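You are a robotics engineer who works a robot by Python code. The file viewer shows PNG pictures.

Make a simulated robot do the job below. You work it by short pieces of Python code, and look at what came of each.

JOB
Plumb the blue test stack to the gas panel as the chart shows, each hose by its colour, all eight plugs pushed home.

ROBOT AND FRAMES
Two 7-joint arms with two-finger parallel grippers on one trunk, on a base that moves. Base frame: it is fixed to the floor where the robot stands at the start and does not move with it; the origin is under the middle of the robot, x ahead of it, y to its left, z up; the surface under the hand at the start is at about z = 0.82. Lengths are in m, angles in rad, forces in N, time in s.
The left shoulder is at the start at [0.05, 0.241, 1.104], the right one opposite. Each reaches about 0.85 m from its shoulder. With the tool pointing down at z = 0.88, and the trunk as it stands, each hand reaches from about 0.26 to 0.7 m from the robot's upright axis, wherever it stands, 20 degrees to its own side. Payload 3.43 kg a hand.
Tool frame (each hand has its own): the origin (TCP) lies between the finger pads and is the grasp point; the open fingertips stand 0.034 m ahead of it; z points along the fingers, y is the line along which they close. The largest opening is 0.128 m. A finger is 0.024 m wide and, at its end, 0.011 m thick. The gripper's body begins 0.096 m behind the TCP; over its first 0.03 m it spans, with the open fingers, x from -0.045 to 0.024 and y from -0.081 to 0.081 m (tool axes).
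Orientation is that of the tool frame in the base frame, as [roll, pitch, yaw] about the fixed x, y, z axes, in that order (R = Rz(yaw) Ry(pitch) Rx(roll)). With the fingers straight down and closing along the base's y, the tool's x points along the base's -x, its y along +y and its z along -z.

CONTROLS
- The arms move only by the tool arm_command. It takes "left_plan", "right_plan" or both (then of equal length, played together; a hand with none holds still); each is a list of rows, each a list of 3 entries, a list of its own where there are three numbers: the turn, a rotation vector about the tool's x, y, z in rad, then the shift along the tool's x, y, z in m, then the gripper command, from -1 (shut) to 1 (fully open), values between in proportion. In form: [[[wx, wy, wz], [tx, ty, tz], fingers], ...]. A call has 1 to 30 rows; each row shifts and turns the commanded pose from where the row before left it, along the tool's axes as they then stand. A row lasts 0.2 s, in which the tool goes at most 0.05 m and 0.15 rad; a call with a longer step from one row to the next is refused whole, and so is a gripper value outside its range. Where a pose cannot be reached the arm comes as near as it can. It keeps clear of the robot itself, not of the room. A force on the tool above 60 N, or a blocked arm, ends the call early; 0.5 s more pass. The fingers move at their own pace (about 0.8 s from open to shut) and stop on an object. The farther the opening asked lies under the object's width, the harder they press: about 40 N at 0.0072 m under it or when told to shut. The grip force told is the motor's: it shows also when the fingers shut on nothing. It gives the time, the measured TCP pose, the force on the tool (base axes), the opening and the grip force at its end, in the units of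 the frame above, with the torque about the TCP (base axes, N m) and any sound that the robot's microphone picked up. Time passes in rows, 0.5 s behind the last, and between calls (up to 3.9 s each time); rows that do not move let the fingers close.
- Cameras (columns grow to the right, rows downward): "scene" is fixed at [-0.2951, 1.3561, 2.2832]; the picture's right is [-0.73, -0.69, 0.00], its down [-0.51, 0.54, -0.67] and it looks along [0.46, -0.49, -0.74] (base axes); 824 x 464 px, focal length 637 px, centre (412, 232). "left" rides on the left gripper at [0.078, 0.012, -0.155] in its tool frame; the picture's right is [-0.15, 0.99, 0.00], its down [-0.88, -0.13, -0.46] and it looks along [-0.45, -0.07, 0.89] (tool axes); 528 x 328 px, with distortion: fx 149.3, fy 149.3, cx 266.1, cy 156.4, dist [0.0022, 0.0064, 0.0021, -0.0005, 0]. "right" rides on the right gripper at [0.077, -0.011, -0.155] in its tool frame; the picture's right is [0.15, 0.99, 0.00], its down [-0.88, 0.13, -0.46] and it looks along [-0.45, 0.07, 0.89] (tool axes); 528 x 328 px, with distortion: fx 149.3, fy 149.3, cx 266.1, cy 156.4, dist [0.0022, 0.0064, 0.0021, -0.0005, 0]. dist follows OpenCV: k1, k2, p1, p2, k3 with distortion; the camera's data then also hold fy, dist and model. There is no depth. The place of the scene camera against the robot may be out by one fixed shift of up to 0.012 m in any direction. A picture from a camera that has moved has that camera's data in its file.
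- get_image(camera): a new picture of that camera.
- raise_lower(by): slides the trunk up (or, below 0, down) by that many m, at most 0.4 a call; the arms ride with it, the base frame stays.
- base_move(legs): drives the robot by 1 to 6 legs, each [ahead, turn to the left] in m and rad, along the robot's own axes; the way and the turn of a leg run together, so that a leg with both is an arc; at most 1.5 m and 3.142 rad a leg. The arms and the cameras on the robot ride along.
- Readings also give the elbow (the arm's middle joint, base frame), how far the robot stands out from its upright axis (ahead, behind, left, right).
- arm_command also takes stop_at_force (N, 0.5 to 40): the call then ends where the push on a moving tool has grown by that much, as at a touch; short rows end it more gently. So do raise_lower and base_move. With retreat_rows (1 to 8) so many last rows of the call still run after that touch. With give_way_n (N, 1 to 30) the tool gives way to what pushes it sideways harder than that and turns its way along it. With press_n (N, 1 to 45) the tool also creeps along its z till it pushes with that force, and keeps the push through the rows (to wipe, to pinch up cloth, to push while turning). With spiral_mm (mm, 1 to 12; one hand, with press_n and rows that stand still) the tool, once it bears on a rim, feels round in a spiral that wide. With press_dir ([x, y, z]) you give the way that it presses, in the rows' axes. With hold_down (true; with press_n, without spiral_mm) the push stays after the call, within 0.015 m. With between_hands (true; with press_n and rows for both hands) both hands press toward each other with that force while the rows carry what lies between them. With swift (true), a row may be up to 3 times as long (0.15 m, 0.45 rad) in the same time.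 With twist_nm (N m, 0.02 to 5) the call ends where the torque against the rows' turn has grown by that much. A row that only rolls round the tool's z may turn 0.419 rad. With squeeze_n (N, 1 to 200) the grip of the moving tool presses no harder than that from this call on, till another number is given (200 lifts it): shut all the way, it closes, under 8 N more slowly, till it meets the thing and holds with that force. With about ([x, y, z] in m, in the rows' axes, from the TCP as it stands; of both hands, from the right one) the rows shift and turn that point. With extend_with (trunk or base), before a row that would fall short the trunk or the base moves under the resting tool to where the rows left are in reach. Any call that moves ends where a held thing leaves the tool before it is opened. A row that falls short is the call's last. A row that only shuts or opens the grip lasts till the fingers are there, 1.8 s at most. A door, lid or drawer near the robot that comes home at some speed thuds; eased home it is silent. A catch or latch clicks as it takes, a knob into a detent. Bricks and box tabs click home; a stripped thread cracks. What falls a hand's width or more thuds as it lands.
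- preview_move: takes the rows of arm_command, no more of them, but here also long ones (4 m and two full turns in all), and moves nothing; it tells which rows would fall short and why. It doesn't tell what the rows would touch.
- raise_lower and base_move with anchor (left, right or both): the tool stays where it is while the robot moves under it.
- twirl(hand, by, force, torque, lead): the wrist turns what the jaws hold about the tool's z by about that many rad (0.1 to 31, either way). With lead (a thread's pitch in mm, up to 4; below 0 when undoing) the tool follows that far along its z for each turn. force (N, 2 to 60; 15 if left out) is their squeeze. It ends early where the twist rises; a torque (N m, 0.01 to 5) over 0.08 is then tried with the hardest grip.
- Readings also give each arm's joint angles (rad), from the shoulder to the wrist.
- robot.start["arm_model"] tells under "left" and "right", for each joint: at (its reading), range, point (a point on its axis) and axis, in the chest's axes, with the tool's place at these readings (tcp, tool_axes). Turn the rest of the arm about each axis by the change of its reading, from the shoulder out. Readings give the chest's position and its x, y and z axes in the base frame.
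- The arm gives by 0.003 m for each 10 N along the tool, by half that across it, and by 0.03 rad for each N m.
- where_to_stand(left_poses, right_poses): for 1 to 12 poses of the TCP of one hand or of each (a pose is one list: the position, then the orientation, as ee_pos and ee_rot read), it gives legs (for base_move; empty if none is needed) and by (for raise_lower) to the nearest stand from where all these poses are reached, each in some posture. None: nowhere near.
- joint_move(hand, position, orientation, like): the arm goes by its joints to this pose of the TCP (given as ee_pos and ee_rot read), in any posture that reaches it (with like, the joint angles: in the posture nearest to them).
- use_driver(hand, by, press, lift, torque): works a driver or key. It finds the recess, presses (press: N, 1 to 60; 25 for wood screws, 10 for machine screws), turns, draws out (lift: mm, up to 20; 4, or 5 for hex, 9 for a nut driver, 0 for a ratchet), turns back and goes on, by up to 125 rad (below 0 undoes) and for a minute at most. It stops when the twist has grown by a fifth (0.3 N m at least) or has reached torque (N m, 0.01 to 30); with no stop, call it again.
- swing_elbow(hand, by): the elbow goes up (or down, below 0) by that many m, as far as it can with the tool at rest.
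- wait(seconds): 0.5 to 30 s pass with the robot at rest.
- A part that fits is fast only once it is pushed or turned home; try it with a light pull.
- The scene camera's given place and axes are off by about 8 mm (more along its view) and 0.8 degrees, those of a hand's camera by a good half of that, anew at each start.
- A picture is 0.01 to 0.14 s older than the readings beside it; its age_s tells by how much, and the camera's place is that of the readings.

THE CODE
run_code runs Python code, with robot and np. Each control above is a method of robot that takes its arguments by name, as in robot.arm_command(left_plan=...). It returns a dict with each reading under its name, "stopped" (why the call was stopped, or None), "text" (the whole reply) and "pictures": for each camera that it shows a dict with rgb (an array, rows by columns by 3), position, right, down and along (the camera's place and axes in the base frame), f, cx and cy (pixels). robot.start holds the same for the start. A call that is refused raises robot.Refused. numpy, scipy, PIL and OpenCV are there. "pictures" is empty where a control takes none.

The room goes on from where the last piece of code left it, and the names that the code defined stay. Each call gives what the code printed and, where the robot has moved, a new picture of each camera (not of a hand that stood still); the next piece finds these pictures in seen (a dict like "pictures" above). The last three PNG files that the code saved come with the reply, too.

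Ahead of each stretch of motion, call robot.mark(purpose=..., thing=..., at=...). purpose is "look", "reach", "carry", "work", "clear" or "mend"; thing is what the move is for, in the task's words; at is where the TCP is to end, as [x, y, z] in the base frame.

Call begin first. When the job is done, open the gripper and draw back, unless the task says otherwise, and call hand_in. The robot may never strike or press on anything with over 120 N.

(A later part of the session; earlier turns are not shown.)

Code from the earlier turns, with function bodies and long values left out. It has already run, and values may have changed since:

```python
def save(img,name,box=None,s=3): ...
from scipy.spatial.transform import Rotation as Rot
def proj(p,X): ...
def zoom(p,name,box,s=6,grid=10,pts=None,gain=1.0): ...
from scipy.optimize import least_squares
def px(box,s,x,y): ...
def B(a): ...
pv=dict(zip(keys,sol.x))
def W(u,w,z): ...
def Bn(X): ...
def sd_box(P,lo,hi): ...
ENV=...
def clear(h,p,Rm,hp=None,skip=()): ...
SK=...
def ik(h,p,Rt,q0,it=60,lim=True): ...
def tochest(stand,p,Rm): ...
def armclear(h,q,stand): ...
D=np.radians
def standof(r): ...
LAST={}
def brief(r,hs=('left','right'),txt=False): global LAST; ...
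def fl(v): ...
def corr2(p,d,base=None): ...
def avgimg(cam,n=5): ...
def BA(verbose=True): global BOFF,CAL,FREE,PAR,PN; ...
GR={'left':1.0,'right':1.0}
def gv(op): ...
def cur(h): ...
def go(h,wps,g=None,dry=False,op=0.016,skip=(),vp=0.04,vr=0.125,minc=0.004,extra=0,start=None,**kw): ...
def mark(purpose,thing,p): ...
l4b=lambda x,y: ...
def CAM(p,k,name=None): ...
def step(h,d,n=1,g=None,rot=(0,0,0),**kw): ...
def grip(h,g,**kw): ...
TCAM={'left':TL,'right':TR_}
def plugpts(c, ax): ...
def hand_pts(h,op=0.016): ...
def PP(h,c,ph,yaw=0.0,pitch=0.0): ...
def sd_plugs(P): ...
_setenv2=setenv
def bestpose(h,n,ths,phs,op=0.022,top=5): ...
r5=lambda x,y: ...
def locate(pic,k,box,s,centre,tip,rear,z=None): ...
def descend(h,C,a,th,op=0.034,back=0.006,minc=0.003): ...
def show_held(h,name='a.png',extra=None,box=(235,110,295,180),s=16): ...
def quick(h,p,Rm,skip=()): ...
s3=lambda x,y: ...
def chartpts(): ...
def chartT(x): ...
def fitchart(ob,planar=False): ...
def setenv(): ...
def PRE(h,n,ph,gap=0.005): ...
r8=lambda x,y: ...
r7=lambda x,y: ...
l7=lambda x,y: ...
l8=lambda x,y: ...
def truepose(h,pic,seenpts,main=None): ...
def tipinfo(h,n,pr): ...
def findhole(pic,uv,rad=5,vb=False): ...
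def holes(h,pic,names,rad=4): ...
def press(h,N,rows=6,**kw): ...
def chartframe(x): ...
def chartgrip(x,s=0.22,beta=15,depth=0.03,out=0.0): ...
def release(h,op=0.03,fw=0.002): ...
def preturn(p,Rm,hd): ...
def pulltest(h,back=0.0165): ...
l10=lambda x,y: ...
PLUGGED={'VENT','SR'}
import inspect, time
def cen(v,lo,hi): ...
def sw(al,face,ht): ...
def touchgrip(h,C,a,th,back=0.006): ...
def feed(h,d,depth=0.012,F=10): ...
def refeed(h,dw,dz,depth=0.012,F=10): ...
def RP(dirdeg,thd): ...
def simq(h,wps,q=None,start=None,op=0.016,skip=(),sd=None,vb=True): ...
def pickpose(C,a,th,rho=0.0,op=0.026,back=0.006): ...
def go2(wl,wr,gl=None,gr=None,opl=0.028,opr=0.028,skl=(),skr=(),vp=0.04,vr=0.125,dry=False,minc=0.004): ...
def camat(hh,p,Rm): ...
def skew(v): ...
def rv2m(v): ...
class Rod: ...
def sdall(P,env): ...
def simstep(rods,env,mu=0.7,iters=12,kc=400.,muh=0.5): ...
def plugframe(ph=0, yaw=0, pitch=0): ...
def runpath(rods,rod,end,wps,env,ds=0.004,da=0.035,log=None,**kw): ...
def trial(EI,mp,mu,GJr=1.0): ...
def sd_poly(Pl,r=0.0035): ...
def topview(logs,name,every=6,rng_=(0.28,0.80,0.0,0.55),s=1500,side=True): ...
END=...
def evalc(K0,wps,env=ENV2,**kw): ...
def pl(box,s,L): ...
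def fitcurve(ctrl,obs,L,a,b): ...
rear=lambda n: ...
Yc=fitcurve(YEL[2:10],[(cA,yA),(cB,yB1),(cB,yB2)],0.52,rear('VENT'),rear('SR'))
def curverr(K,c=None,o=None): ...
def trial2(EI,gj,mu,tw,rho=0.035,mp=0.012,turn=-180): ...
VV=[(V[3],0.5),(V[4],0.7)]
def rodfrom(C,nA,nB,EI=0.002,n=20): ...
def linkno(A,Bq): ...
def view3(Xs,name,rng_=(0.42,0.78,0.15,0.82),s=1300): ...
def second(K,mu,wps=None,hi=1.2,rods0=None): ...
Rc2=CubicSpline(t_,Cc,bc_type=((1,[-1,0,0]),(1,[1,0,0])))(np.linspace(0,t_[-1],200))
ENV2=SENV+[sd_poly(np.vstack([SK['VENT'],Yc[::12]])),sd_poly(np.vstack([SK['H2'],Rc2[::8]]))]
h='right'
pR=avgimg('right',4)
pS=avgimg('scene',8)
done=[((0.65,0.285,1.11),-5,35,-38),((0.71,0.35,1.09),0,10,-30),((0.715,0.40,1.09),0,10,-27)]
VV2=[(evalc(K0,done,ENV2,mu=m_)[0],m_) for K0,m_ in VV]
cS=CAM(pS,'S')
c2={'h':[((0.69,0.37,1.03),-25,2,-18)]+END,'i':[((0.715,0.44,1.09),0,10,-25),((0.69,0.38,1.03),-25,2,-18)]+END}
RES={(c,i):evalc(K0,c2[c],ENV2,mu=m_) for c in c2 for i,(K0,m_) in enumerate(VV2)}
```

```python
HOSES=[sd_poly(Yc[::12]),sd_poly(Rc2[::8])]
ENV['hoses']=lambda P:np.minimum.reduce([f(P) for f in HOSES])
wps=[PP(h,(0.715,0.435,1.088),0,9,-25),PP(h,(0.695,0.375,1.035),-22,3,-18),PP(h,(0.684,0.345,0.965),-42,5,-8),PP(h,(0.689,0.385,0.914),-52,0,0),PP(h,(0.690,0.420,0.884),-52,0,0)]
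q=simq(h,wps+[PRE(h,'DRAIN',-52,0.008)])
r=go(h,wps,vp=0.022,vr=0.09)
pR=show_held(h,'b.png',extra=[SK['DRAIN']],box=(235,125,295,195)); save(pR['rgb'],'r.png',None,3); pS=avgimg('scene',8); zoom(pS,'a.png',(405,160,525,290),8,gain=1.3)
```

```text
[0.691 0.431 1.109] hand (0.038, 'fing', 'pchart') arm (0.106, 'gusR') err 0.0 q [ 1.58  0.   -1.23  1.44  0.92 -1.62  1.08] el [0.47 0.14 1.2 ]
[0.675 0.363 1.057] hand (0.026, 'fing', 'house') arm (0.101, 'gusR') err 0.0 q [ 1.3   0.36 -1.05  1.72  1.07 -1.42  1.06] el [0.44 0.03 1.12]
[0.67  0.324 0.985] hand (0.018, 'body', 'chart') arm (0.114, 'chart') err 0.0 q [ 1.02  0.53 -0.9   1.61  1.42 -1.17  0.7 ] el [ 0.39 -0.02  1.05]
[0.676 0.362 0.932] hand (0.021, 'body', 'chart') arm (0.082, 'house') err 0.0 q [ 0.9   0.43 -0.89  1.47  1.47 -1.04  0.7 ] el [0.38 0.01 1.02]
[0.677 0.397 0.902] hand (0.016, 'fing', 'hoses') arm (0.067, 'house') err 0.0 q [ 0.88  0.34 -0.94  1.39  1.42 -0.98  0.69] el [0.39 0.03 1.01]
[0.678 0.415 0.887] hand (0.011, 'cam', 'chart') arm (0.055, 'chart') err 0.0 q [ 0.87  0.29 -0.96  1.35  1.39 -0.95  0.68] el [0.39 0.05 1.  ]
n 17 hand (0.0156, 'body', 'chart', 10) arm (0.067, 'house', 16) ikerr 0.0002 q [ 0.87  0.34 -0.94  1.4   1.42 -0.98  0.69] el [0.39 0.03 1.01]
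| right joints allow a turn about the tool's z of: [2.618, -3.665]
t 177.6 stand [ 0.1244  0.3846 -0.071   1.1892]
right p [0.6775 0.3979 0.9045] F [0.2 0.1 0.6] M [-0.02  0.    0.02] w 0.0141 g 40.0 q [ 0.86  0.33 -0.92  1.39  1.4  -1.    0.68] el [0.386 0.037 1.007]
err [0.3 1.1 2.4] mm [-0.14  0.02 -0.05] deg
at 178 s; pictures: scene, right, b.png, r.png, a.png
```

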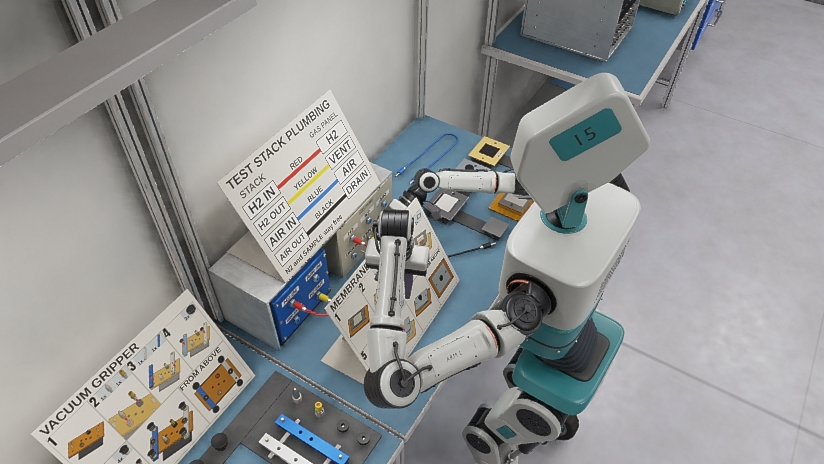

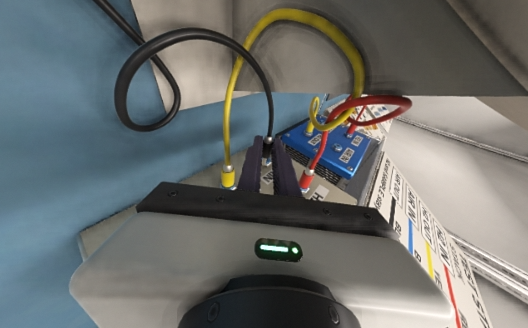

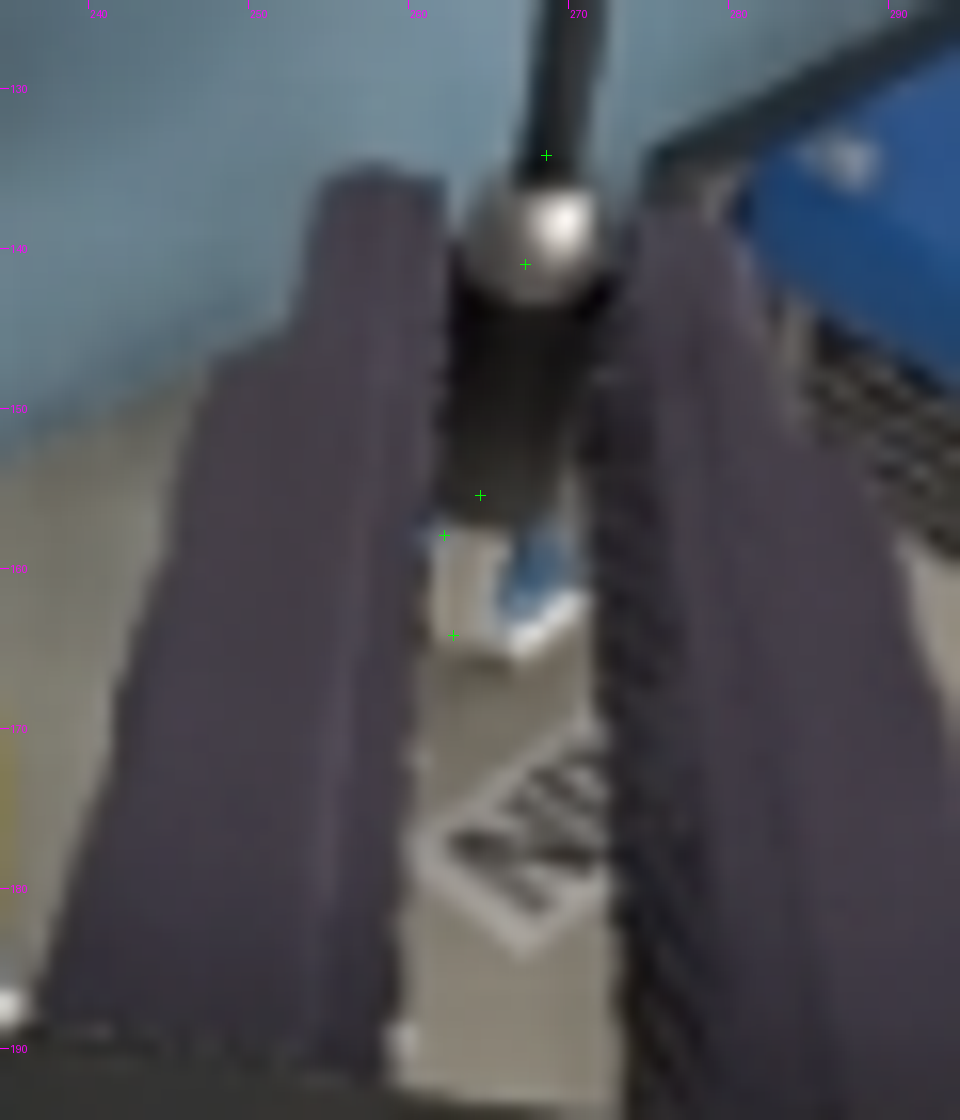

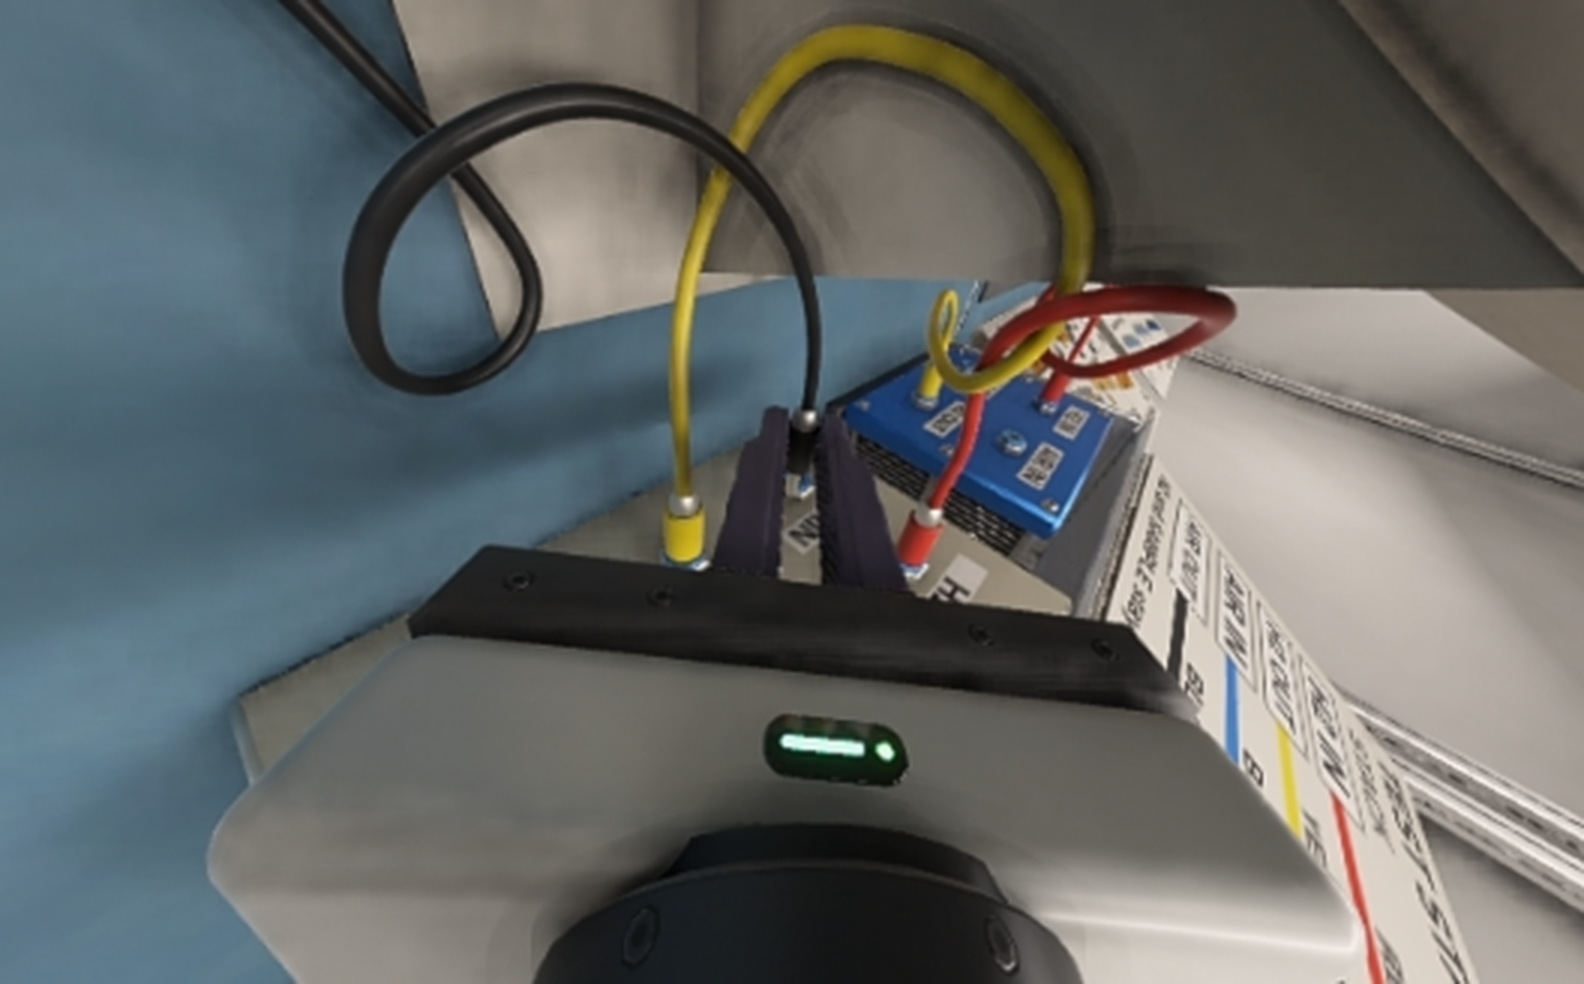

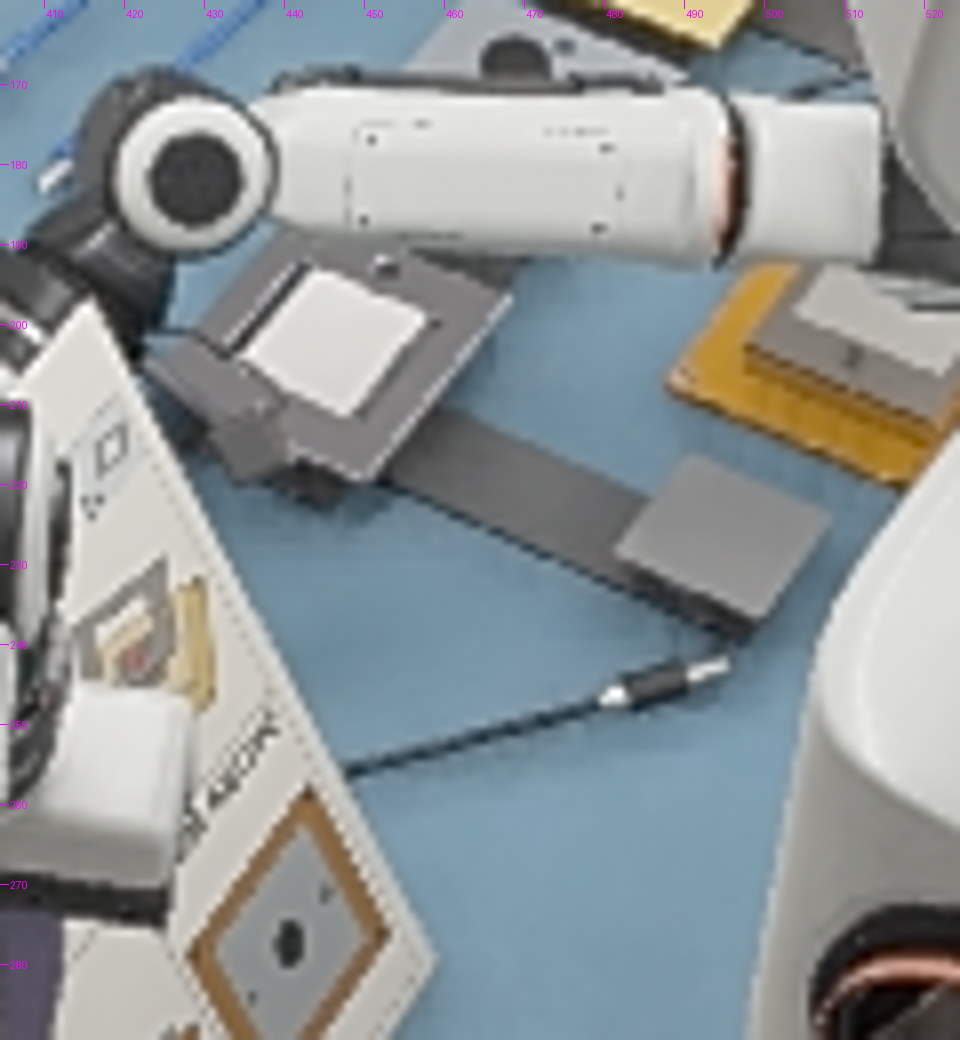

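```python
r=go(h,[PRE(h,'DRAIN',-52,0.008)],vp=0.012)
pR=show_held(h,'b.png',extra=[SK['DRAIN']],box=(235,125,295,195)); cR=CAM(pR,'R')
zoom(pR,'a.png',(200,115,370,205),7,gain=1.3,pts=[proj(cR,W(*SK[n]))[0] for n in ('AIRIN','DRAIN','SL')]+[proj(cR,W(*(SK[n]-[0.026,0,0])))[0] for n in ('VENT','H2')]+[proj(cR,W(*(SK[n]-[0.037,0,0])))[0] for n in ('VENT','H2')])
d2=tipinfo(h,'DRAIN',cur(h))
```

```text
n 4 hand (0.0113, 'cam', 'chart', 3) arm (0.055, 'chart', 3) ikerr 0.0001 q [ 0.85  0.28 -0.94  1.34  1.38 -0.96  0.66] el [0.39 0.05 1.  ]
| right joints allow a turn about the tool's z of: [2.443, -3.665]
t 178.6 stand [ 0.1244  0.3846 -0.071   1.1892]
right p [0.6774 0.4135 0.8842] F [ 0.6 -0.7 -0.4] M [-0.04  0.01  0.05] w 0.0141 g 40.1 q [ 0.85  0.28 -0.94  1.34  1.38 -0.96  0.66] el [0.387 0.054 1.001]
err [-0.7 -1.3 -3.1] mm [-0.14  0.02 -0.05] deg
socket-tip mm [8.7 1.4 3.2] axis [ 1.    -0.001 -0.   ]
at 179 s; pictures: scene, right, b.png, a.png
```

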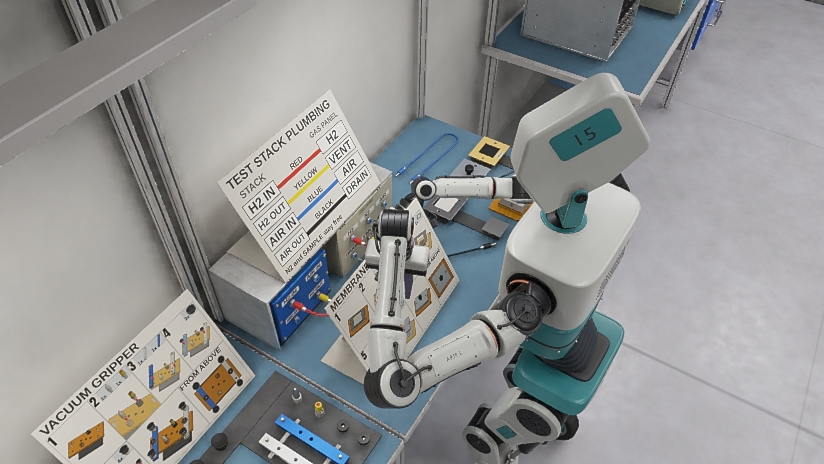

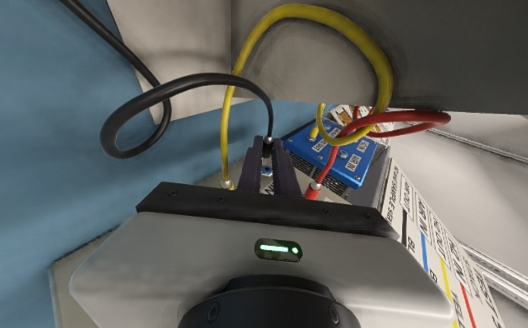

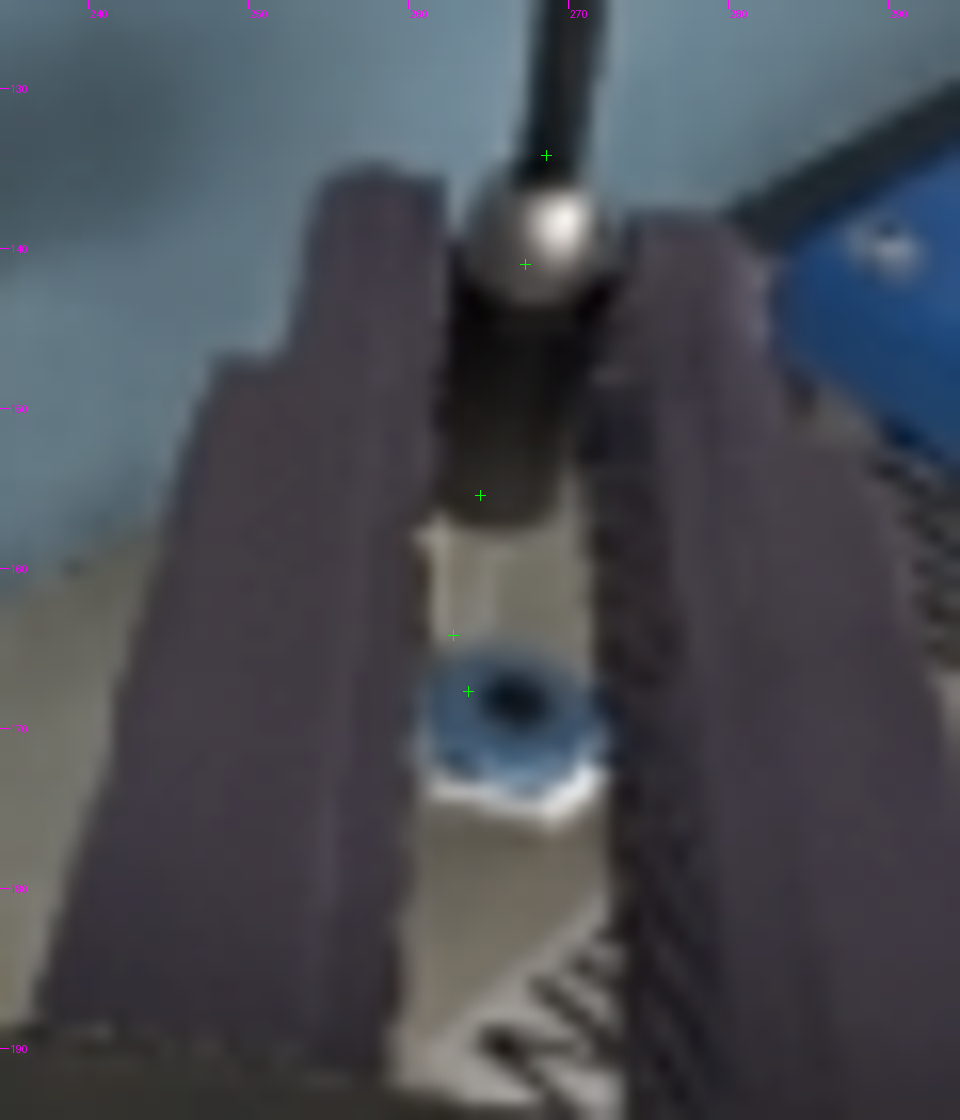

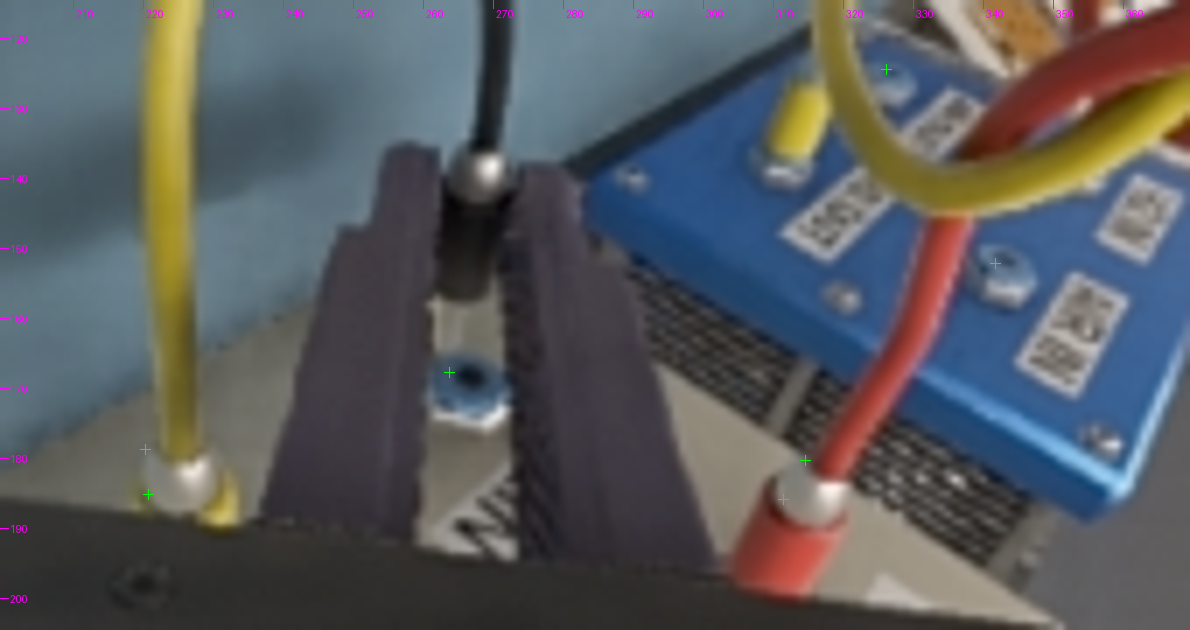

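```python
def truepose2(h,pic,obs,sp=0.002):
    k=h[0].upper()
    def f(d):
        c=corr2(pic,CAL[k]+d); e=proj(c,np.array([W(*o[0]) for o in obs]))-np.array([o[1] for o in obs])
        return np.r_[(e/np.array([[o[2]] for o in obs])).ravel(),d[:3]/sp,d[3:]/0.004]
    s=least_squares(f,np.zeros(6),x_scale=1e-3); c=corr2(pic,CAL[k]+s.x); t_=TCAM[h]
    Mc=np.stack([c['right'],c['down'],c['along']],1); Mt=np.stack([t_['right'],t_['down'],t_['along']],1); Rm=Mc@Mt.T; p=c['position']-Rm@t_['position']
    print('cam corr',np.round(s.x*1000,1),'res',np.round(s.fun[:2*len(obs)],1)); return Bn(p),B(pv['a']).T@Rm
bx=(200,115,370,205)
obs=[(SK['DRAIN'],px((235,125,295,195),16,516,701),0.15),(SK['AIRIN'],px(bx,7,1006,267),0.6),(SK['VENT']-[0.037,0,0],px(bx,7,180,449),1.0),(SK['H2']-[0.037,0,0],px(bx,7,833,465),1.0)]
tp=truepose2(h,pR,obs); d=tipinfo(h,'DRAIN',tp); print('tool frame',np.round(tp[1].T@d*1000,1))
```

```text
cam corr [-4.3 -0.6 -1.3  1.4 -1.7  0.3] res [-0.2 -0.2  0.9  0.1 -0.4  0.7 -0.5 -0.1]
socket-tip mm [9.1 5.8 4.9] axis [1.    0.    0.001]
tool frame [-8.5  7.4  3.5]
at 179 s; pictures: none, as the robot has not moved
```

```python
def feed(h,d,depth=0.012,F=10):
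    p,Rm=cur(h); d=np.array(d,float); a=max(d[0]-0.005,0)
    v=[np.array([a/2,d[1],d[2]]),np.array([a/2,0,0]),np.array([0.001,0,0])]; rest=d[0]+depth-a-0.001
    v+=[np.array([rest/4,0,0])]*4
    r=robot.arm_command(**{h+'_plan':[[[0,0,0],fl(Rm.T@x),GR[h]] for x in v]},stop_at_force=F); brief(r,(h,))
    m=cur(h)[0]-p; print('went',np.round(m*1000,1),'depth',round((m[0]-d[0])*1000,1)); return r
mark('work','black hose plug into panel DRAIN',PRE(h,'DRAIN',-52,-0.018)[0])
pin0=cur(h)[0]+[0.0086,0,0]
r=feed(h,(0.0086,0.0054,0.0049),F=10)
pR=show_held(h,'a.png',box=(235,125,295,195))
```

```text
STOPPED: stopped in row 7 (right hand): the force on the tool changed by as much as was asked; the commanded pose now lies on the row's line, as far along as the tool got
| right joints allow a turn about the tool's z of: [2.443, -3.665]
| stopped in row 7 (right hand): the force on the tool changed by as much as was asked; the commanded pose now lies on the row's line, as far along as the tool got
t 180.6 stand [ 0.1242  0.3847 -0.071   1.1892]
right p [0.6853 0.4201 0.8918] F [-2.5 -0.2 -1. ] M [0.01 0.08 0.08] w 0.0141 g 40.4 q [ 0.87  0.25 -0.93  1.29  1.4  -0.98  0.64] el [0.39  0.06  1.004]
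went [7.9 6.6 7.6] depth -0.7
at 181 s; pictures: scene, right, a.png
```

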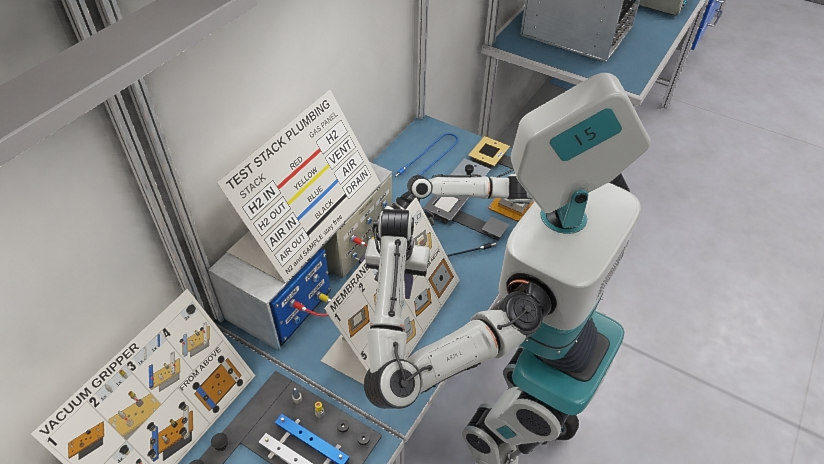

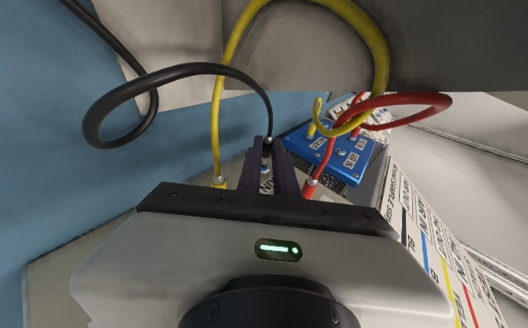

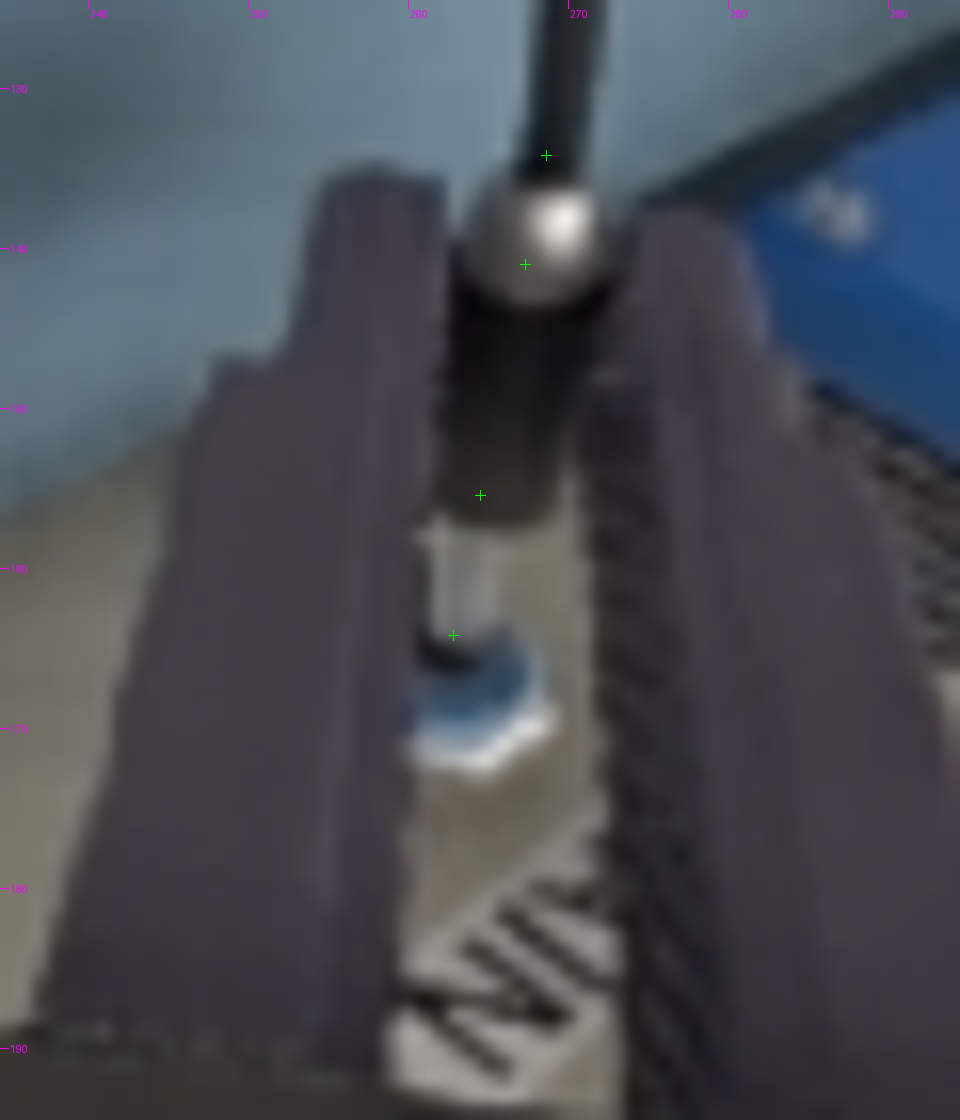

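```python
pin0=cur(h)[0]
r=refeed(h,-0.0026,0.00125,F=12)
pR=show_held(h,'a.png',box=(235,125,295,195))
```

```text
| right joints allow a turn about the tool's z of: [2.443, -3.491]
t 182.4 stand [ 0.1251  0.3839 -0.071   1.1893]
right p [0.6978 0.4141 0.893 ] F [-6.2 -2.4  2.1] M [-0.03  0.05  0.05] w 0.0141 g 39.8 q [ 0.89  0.23 -0.91  1.23  1.42 -0.99  0.6 ] el [0.399 0.067 1.007]
went [12.4 -5.9  1.2]
at 182 s; pictures: scene, right, a.png
```

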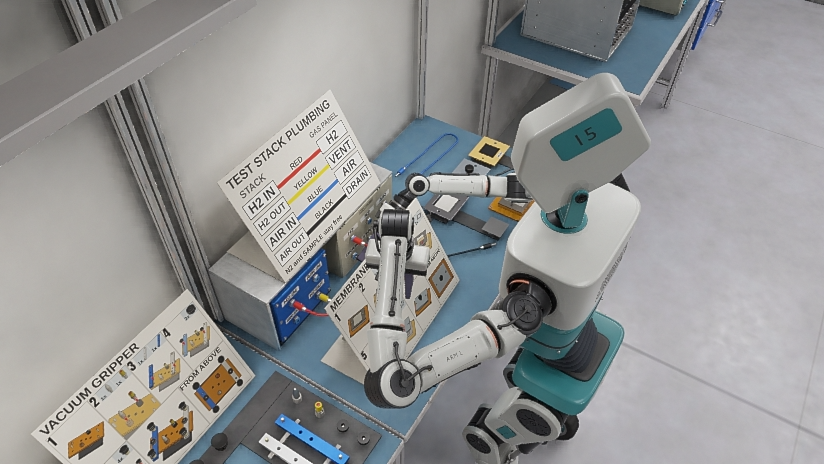

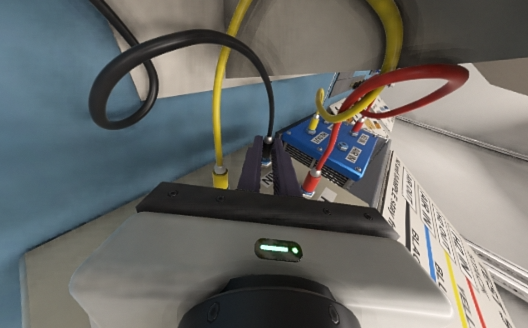

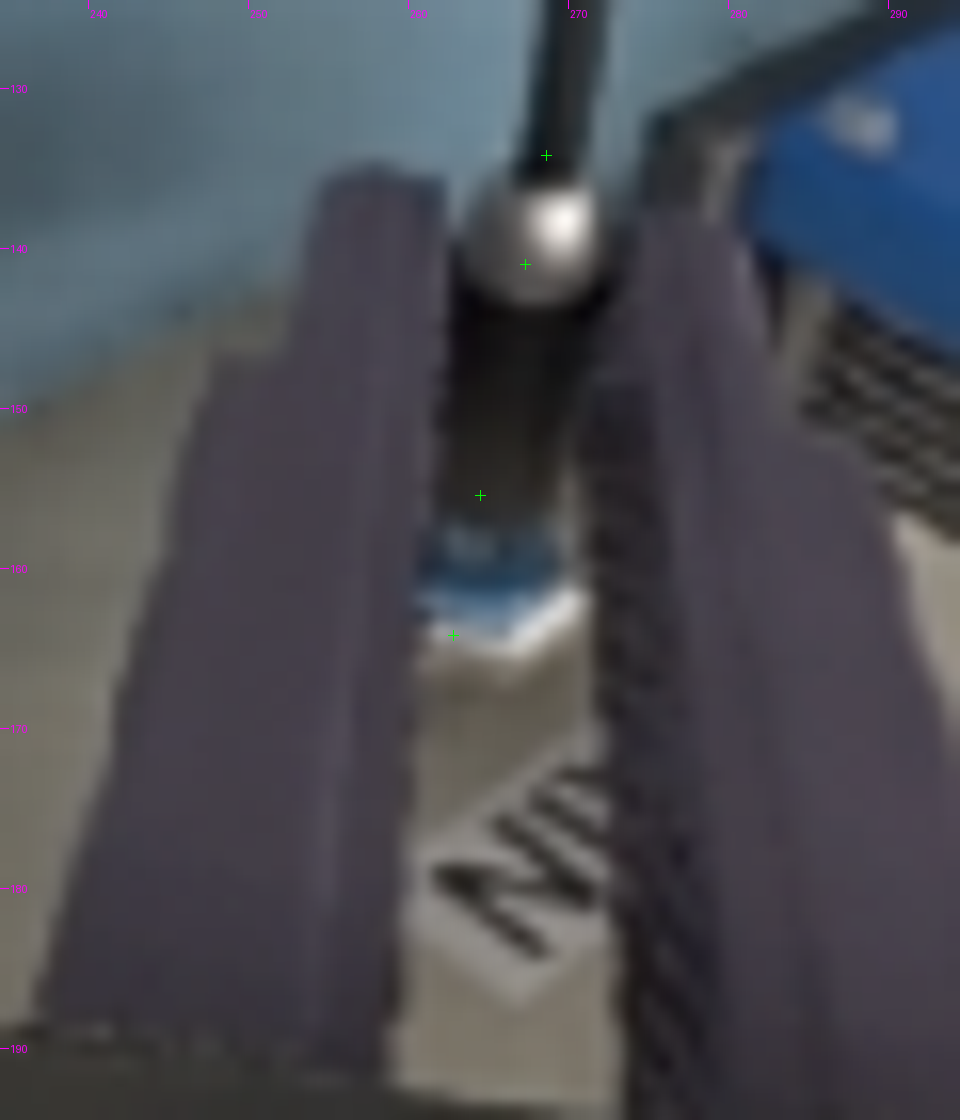

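```python
r=press(h,28); print('total',np.round((cur(h)[0]-pin0)*1000,1))
if 'snap' in r['text']:
    r=pulltest(h,0.0155)
pR=show_held(h,'a.png',box=(235,125,295,195)); save(pR['rgb'],'r.png',None,3)
```

```text
| right joints allow a turn about the tool's z of: [2.443, -3.491]
| heard: snap
t 183.8 stand [ 0.1226  0.385  -0.071   1.1897]
right p [0.7039 0.4149 0.8923] F [-27.3  -5.8   4.5] M [-0.05  0.36  0.32] w 0.0141 g 40.1 q [ 0.92  0.2  -0.9   1.14  1.45 -1.03  0.54] el [0.406 0.077 1.015]
went [ 6.2  0.7 -0.7]
total [18.6 -5.2  0.5]
| right joints allow a turn about the tool's z of: [2.443, -3.491]
t 184.9 stand [ 0.1263  0.3851 -0.071   1.1897]
right p [0.7033 0.4175 0.8922] F [ 5.   3.  -0.3] M [0.02 0.02 0.1 ] w 0.0141 g 40.5 q [ 0.9   0.22 -0.91  1.21  1.41 -0.99  0.59] el [0.399 0.07  1.008]
went [-0.7  2.6 -0.1]
at 185 s; pictures: scene, right, a.png, r.png
```

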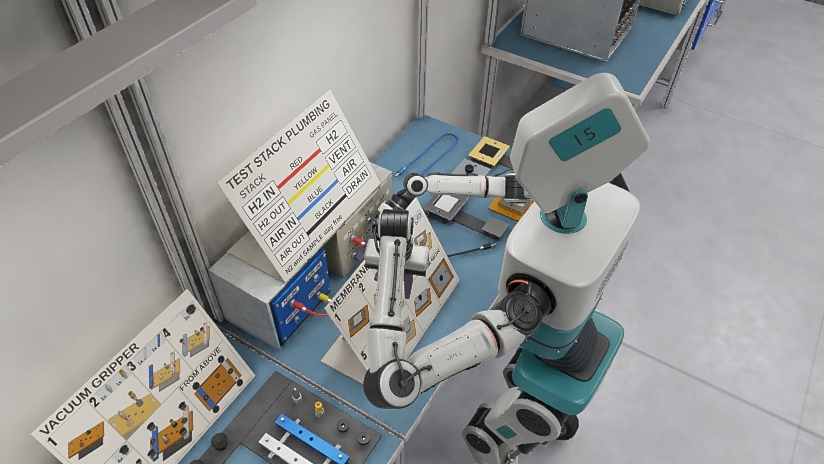

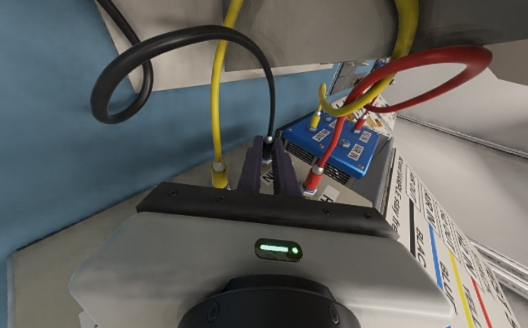

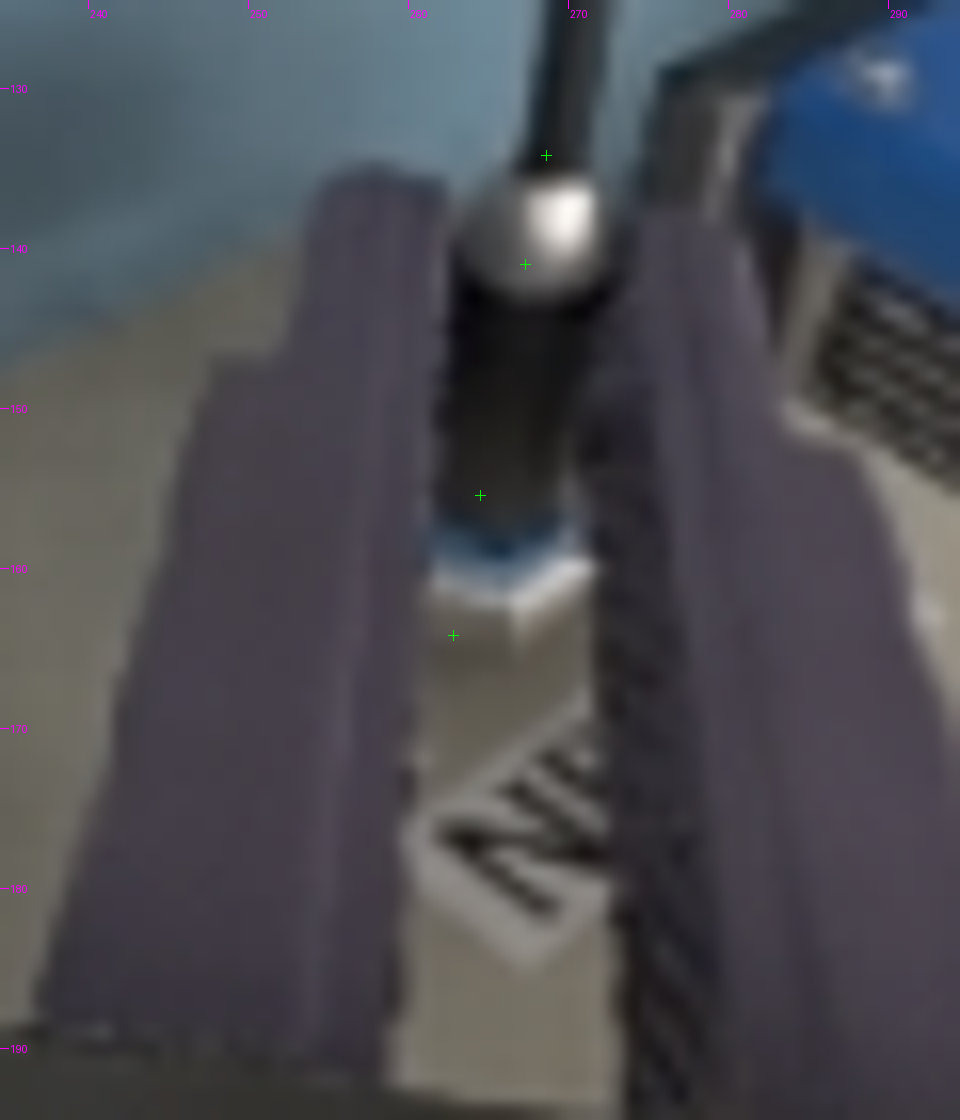

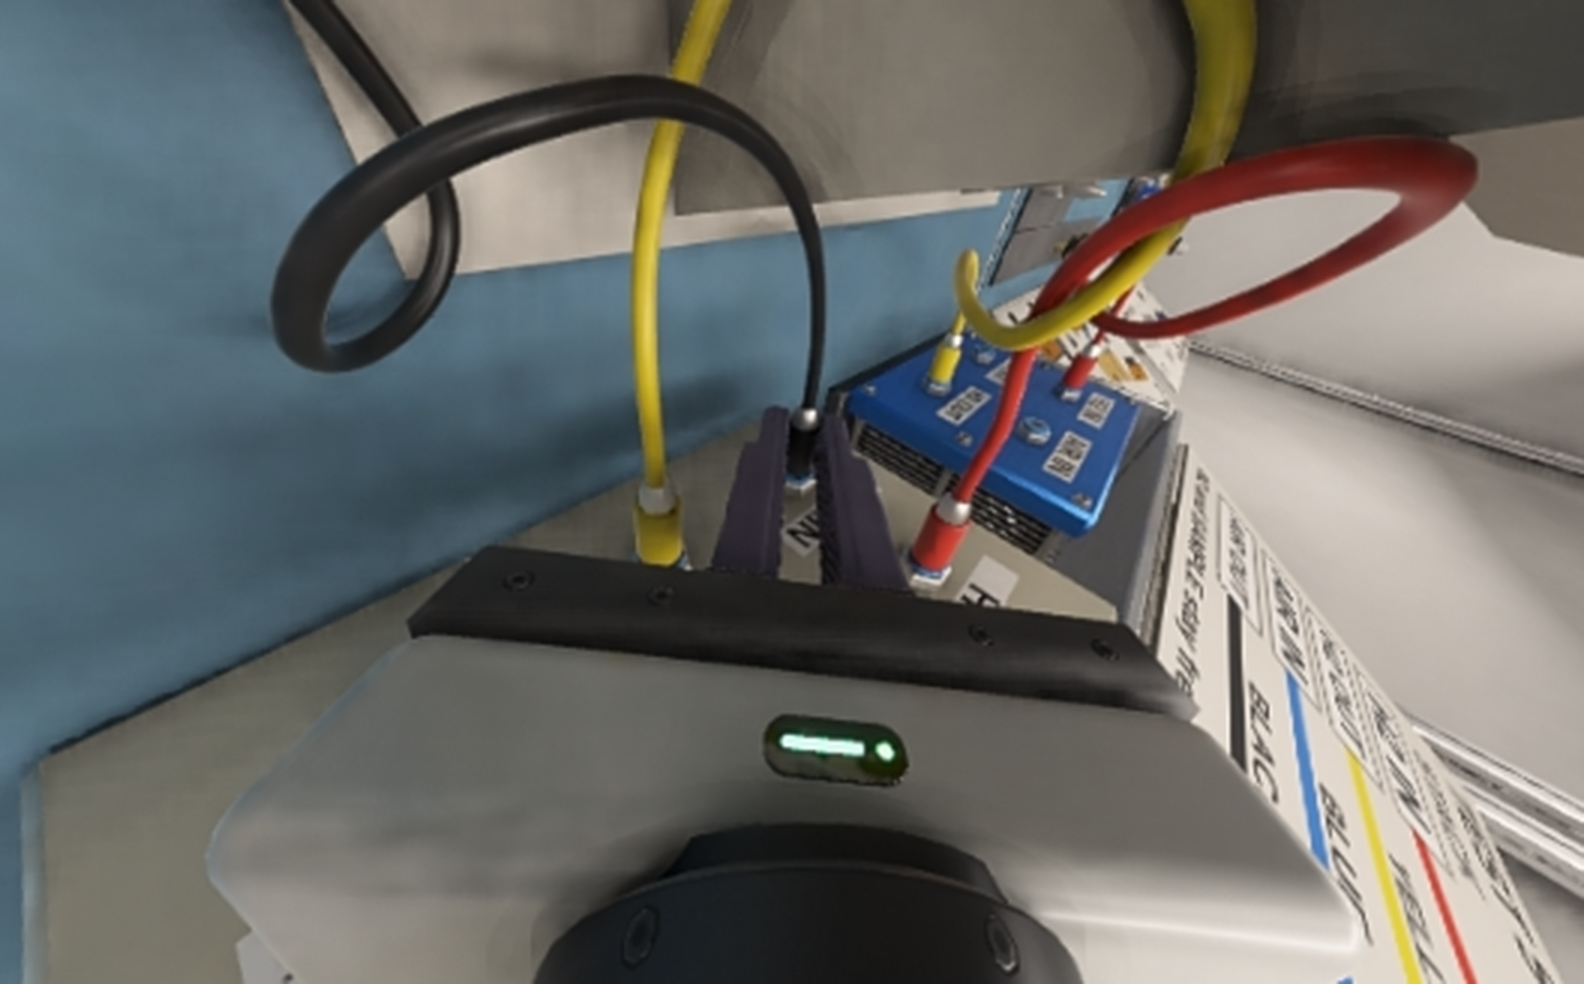

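```python
pDR=pR; PLUGGED.add('DRAIN')
pS=avgimg('scene',8); zoom(pS,'a.png',(440,215,520,275),12,gain=1.3)
p0,R0=cur('right')
wr=[(p0-R0[:,2]*0.05+[-0.002,0,0],R0),((0.685,0.30,0.985),R0),((0.68,0.14,1.05),Rot.from_matrix([R0,RP(88,55)]).mean().as_matrix()),((0.70,-0.01,1.04),RP(90,55))]
simq('right',wr,op=0.023,skip=[('fing','socks')])
go('right',wr,g=gv(0.023),op=0.023,dry=True,skip=[('fing','socks'),('fing','plugs')],vp=0.04)
```

```text
[0.69  0.379 0.922] hand (0.012, 'fing', 'plugs') arm (0.048, 'house') err 0.0 q [ 0.89  0.35 -0.87  1.37  1.44 -1.05  0.65] el [0.39 0.03 1.01]
[0.685 0.3   0.985] hand (0.025, 'body', 'house') arm (0.079, 'house') err 0.0 q [ 0.94  0.53 -0.77  1.48  1.57 -1.19  0.65] el [ 0.38 -0.02  1.04]
[0.68 0.14 1.05] hand (0.026, 'fing', 'house') arm (0.108, 'fixture') err 0.0 q [ 1.04  0.7  -0.57  1.2   1.86 -1.58 -0.41] el [ 0.36 -0.06  1.08]
[ 0.7  -0.01  1.04] hand (0.086, 'fing', 'house') arm (0.152, 'fixture') err 0.0289 q [ 1.36  0.64 -0.56  0.45  1.63 -2.01 -1.69] el [ 0.4  -0.05  1.15]
n 18 hand (0.0155, 'body', 'house', 0) arm (0.046, 'house', 0) ikerr 0.0295 q [ 1.37  0.64 -0.62  0.43  1.67 -2.   -1.7 ] el [ 0.4  -0.05  1.16]
NOT RUN: right hand would fall short: row 16, 17, 18 (row 16: the arm is stretched; short by 0.003 m and 0.017 rad; no clear posture reaches the last pose from here; it does with the base 0.1 m ahead and 0.0 to the left; it does with the tool turned by [0.07, -0.297, -0.436] rad about the base axes; with extend_with the robot looks for a place from which the rows are in reach)
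at 185 s; pictures: scene, a.png
```

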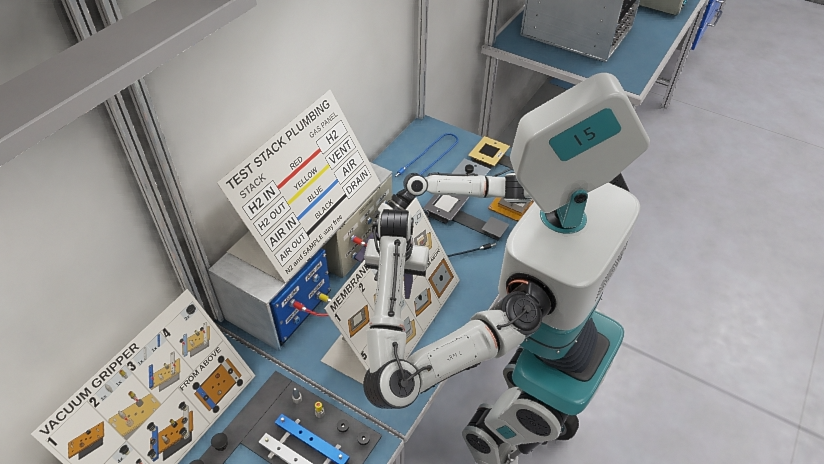

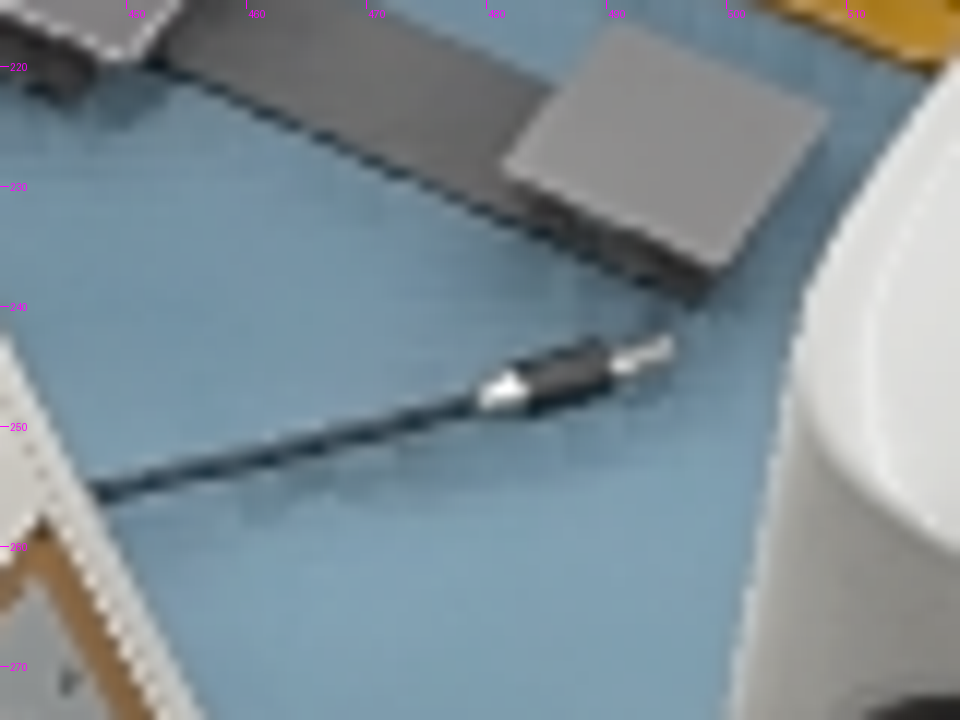

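```python
k1,a1=locate(pS,'S',(440,215,520,275),12,(566,376),(673,343),(478,399))
Rw=RP(80,58)
wr=[(p0-R0[:,2]*0.05+[-0.002,0,0],R0),((0.68,0.29,0.99),R0),((0.66,0.15,1.04),Rot.from_matrix([R0,Rw]).mean().as_matrix()),((0.625,0.04,1.03),Rw)]
simq('right',wr,op=0.023,skip=[('fing','socks')])
thl=D(19)
for dd in (230,222,215):
    p,Rm,zc=pickpose(k1,D(dd),thl,0,0.026); print(dd,[(round(c[0],3),c[1],c[2]) for c in clear('left',p,Rm,hand_pts('left',0.026),[('fing','table')])[:3]])
pk1,Rk1,zc=pickpose(k1,D(224),thl,0,0.026)
wl=[((0.42,0.42,1.10),RP(-105,12)),((0.425,0.23,1.00),RP(-130,17)),(pk1+[-0.004,0,0.055],Rk1)]
simq('left',wl+[(pk1,Rk1)],op=0.026,skip=[('fing','table')])
```

```text
centre [0.433  0.1695 0.8269] dir -128.63388567514835 tip-centre 0.03030101615347138 centre-rear 0.02415482174768612
[0.69  0.379 0.922] hand (0.012, 'fing', 'plugs') arm (0.048, 'house') err 0.0 q [ 0.89  0.35 -0.87  1.37  1.44 -1.05  0.65] el [0.39 0.03 1.01]
[0.68 0.29 0.99] hand (0.027, 'body', 'house') arm (0.082, 'house') err 0.0 q [ 0.93  0.55 -0.75  1.51  1.59 -1.21  0.65] el [ 0.37 -0.03  1.04]
[0.66 0.15 1.04] hand (0.036, 'fing', 'house') arm (0.108, 'fixture') err 0.0 q [ 0.91  0.78 -0.53  1.42  1.85 -1.45 -0.3 ] el [ 0.33 -0.08  1.06]
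[0.625 0.04  1.03 ] hand (0.089, 'fing', 'house') arm (0.134, 'fixture') err 0.0 q [ 0.85  0.88 -0.39  1.2   1.95 -1.7  -1.27] el [ 0.31 -0.1   1.07]
230 [(0.01, 'fing', 'fixture'), (0.024, 'cam', 'chart'), (0.076, 'wrist', 'chart')]
222 [(0.008, 'fing', 'fixture'), (0.039, 'cam', 'chart'), (0.077, 'wrist', 'chart')]
215 [(0.007, 'fing', 'fixture'), (0.057, 'cam', 'chart'), (0.08, 'body', 'chart')]
[0.42 0.42 1.1 ] hand (0.108, 'fing', 'chart') arm (0.179, 'gusL') err 0.0 q [ 1.88  0.6  -1.36  2.18  2.03 -1.52 -0.11] el [0.46 0.76 1.27]
[0.425 0.23  1.   ] hand (0.07, 'cam', 'chart') arm (0.115, 'gusR') err 0.0 q [ 1.64  0.   -1.52  1.67  1.8  -1.35 -0.54] el [0.5  0.58 1.21]
[0.44 0.18 0.91] hand (0.029, 'fing', 'fixture') arm (0.068, 'chart') err 0.0 q [ 1.47 -0.15 -1.64  1.38  1.72 -1.26 -0.8 ] el [0.49 0.53 1.16]
[0.444 0.18  0.855] hand (0.009, 'fing', 'fixture') arm (0.044, 'chart') err 0.0 q [ 1.37 -0.17 -1.72  1.32  1.66 -1.19 -0.86] el [0.48 0.53 1.13]
at 185 s; pictures: none, as the robot has not moved
```

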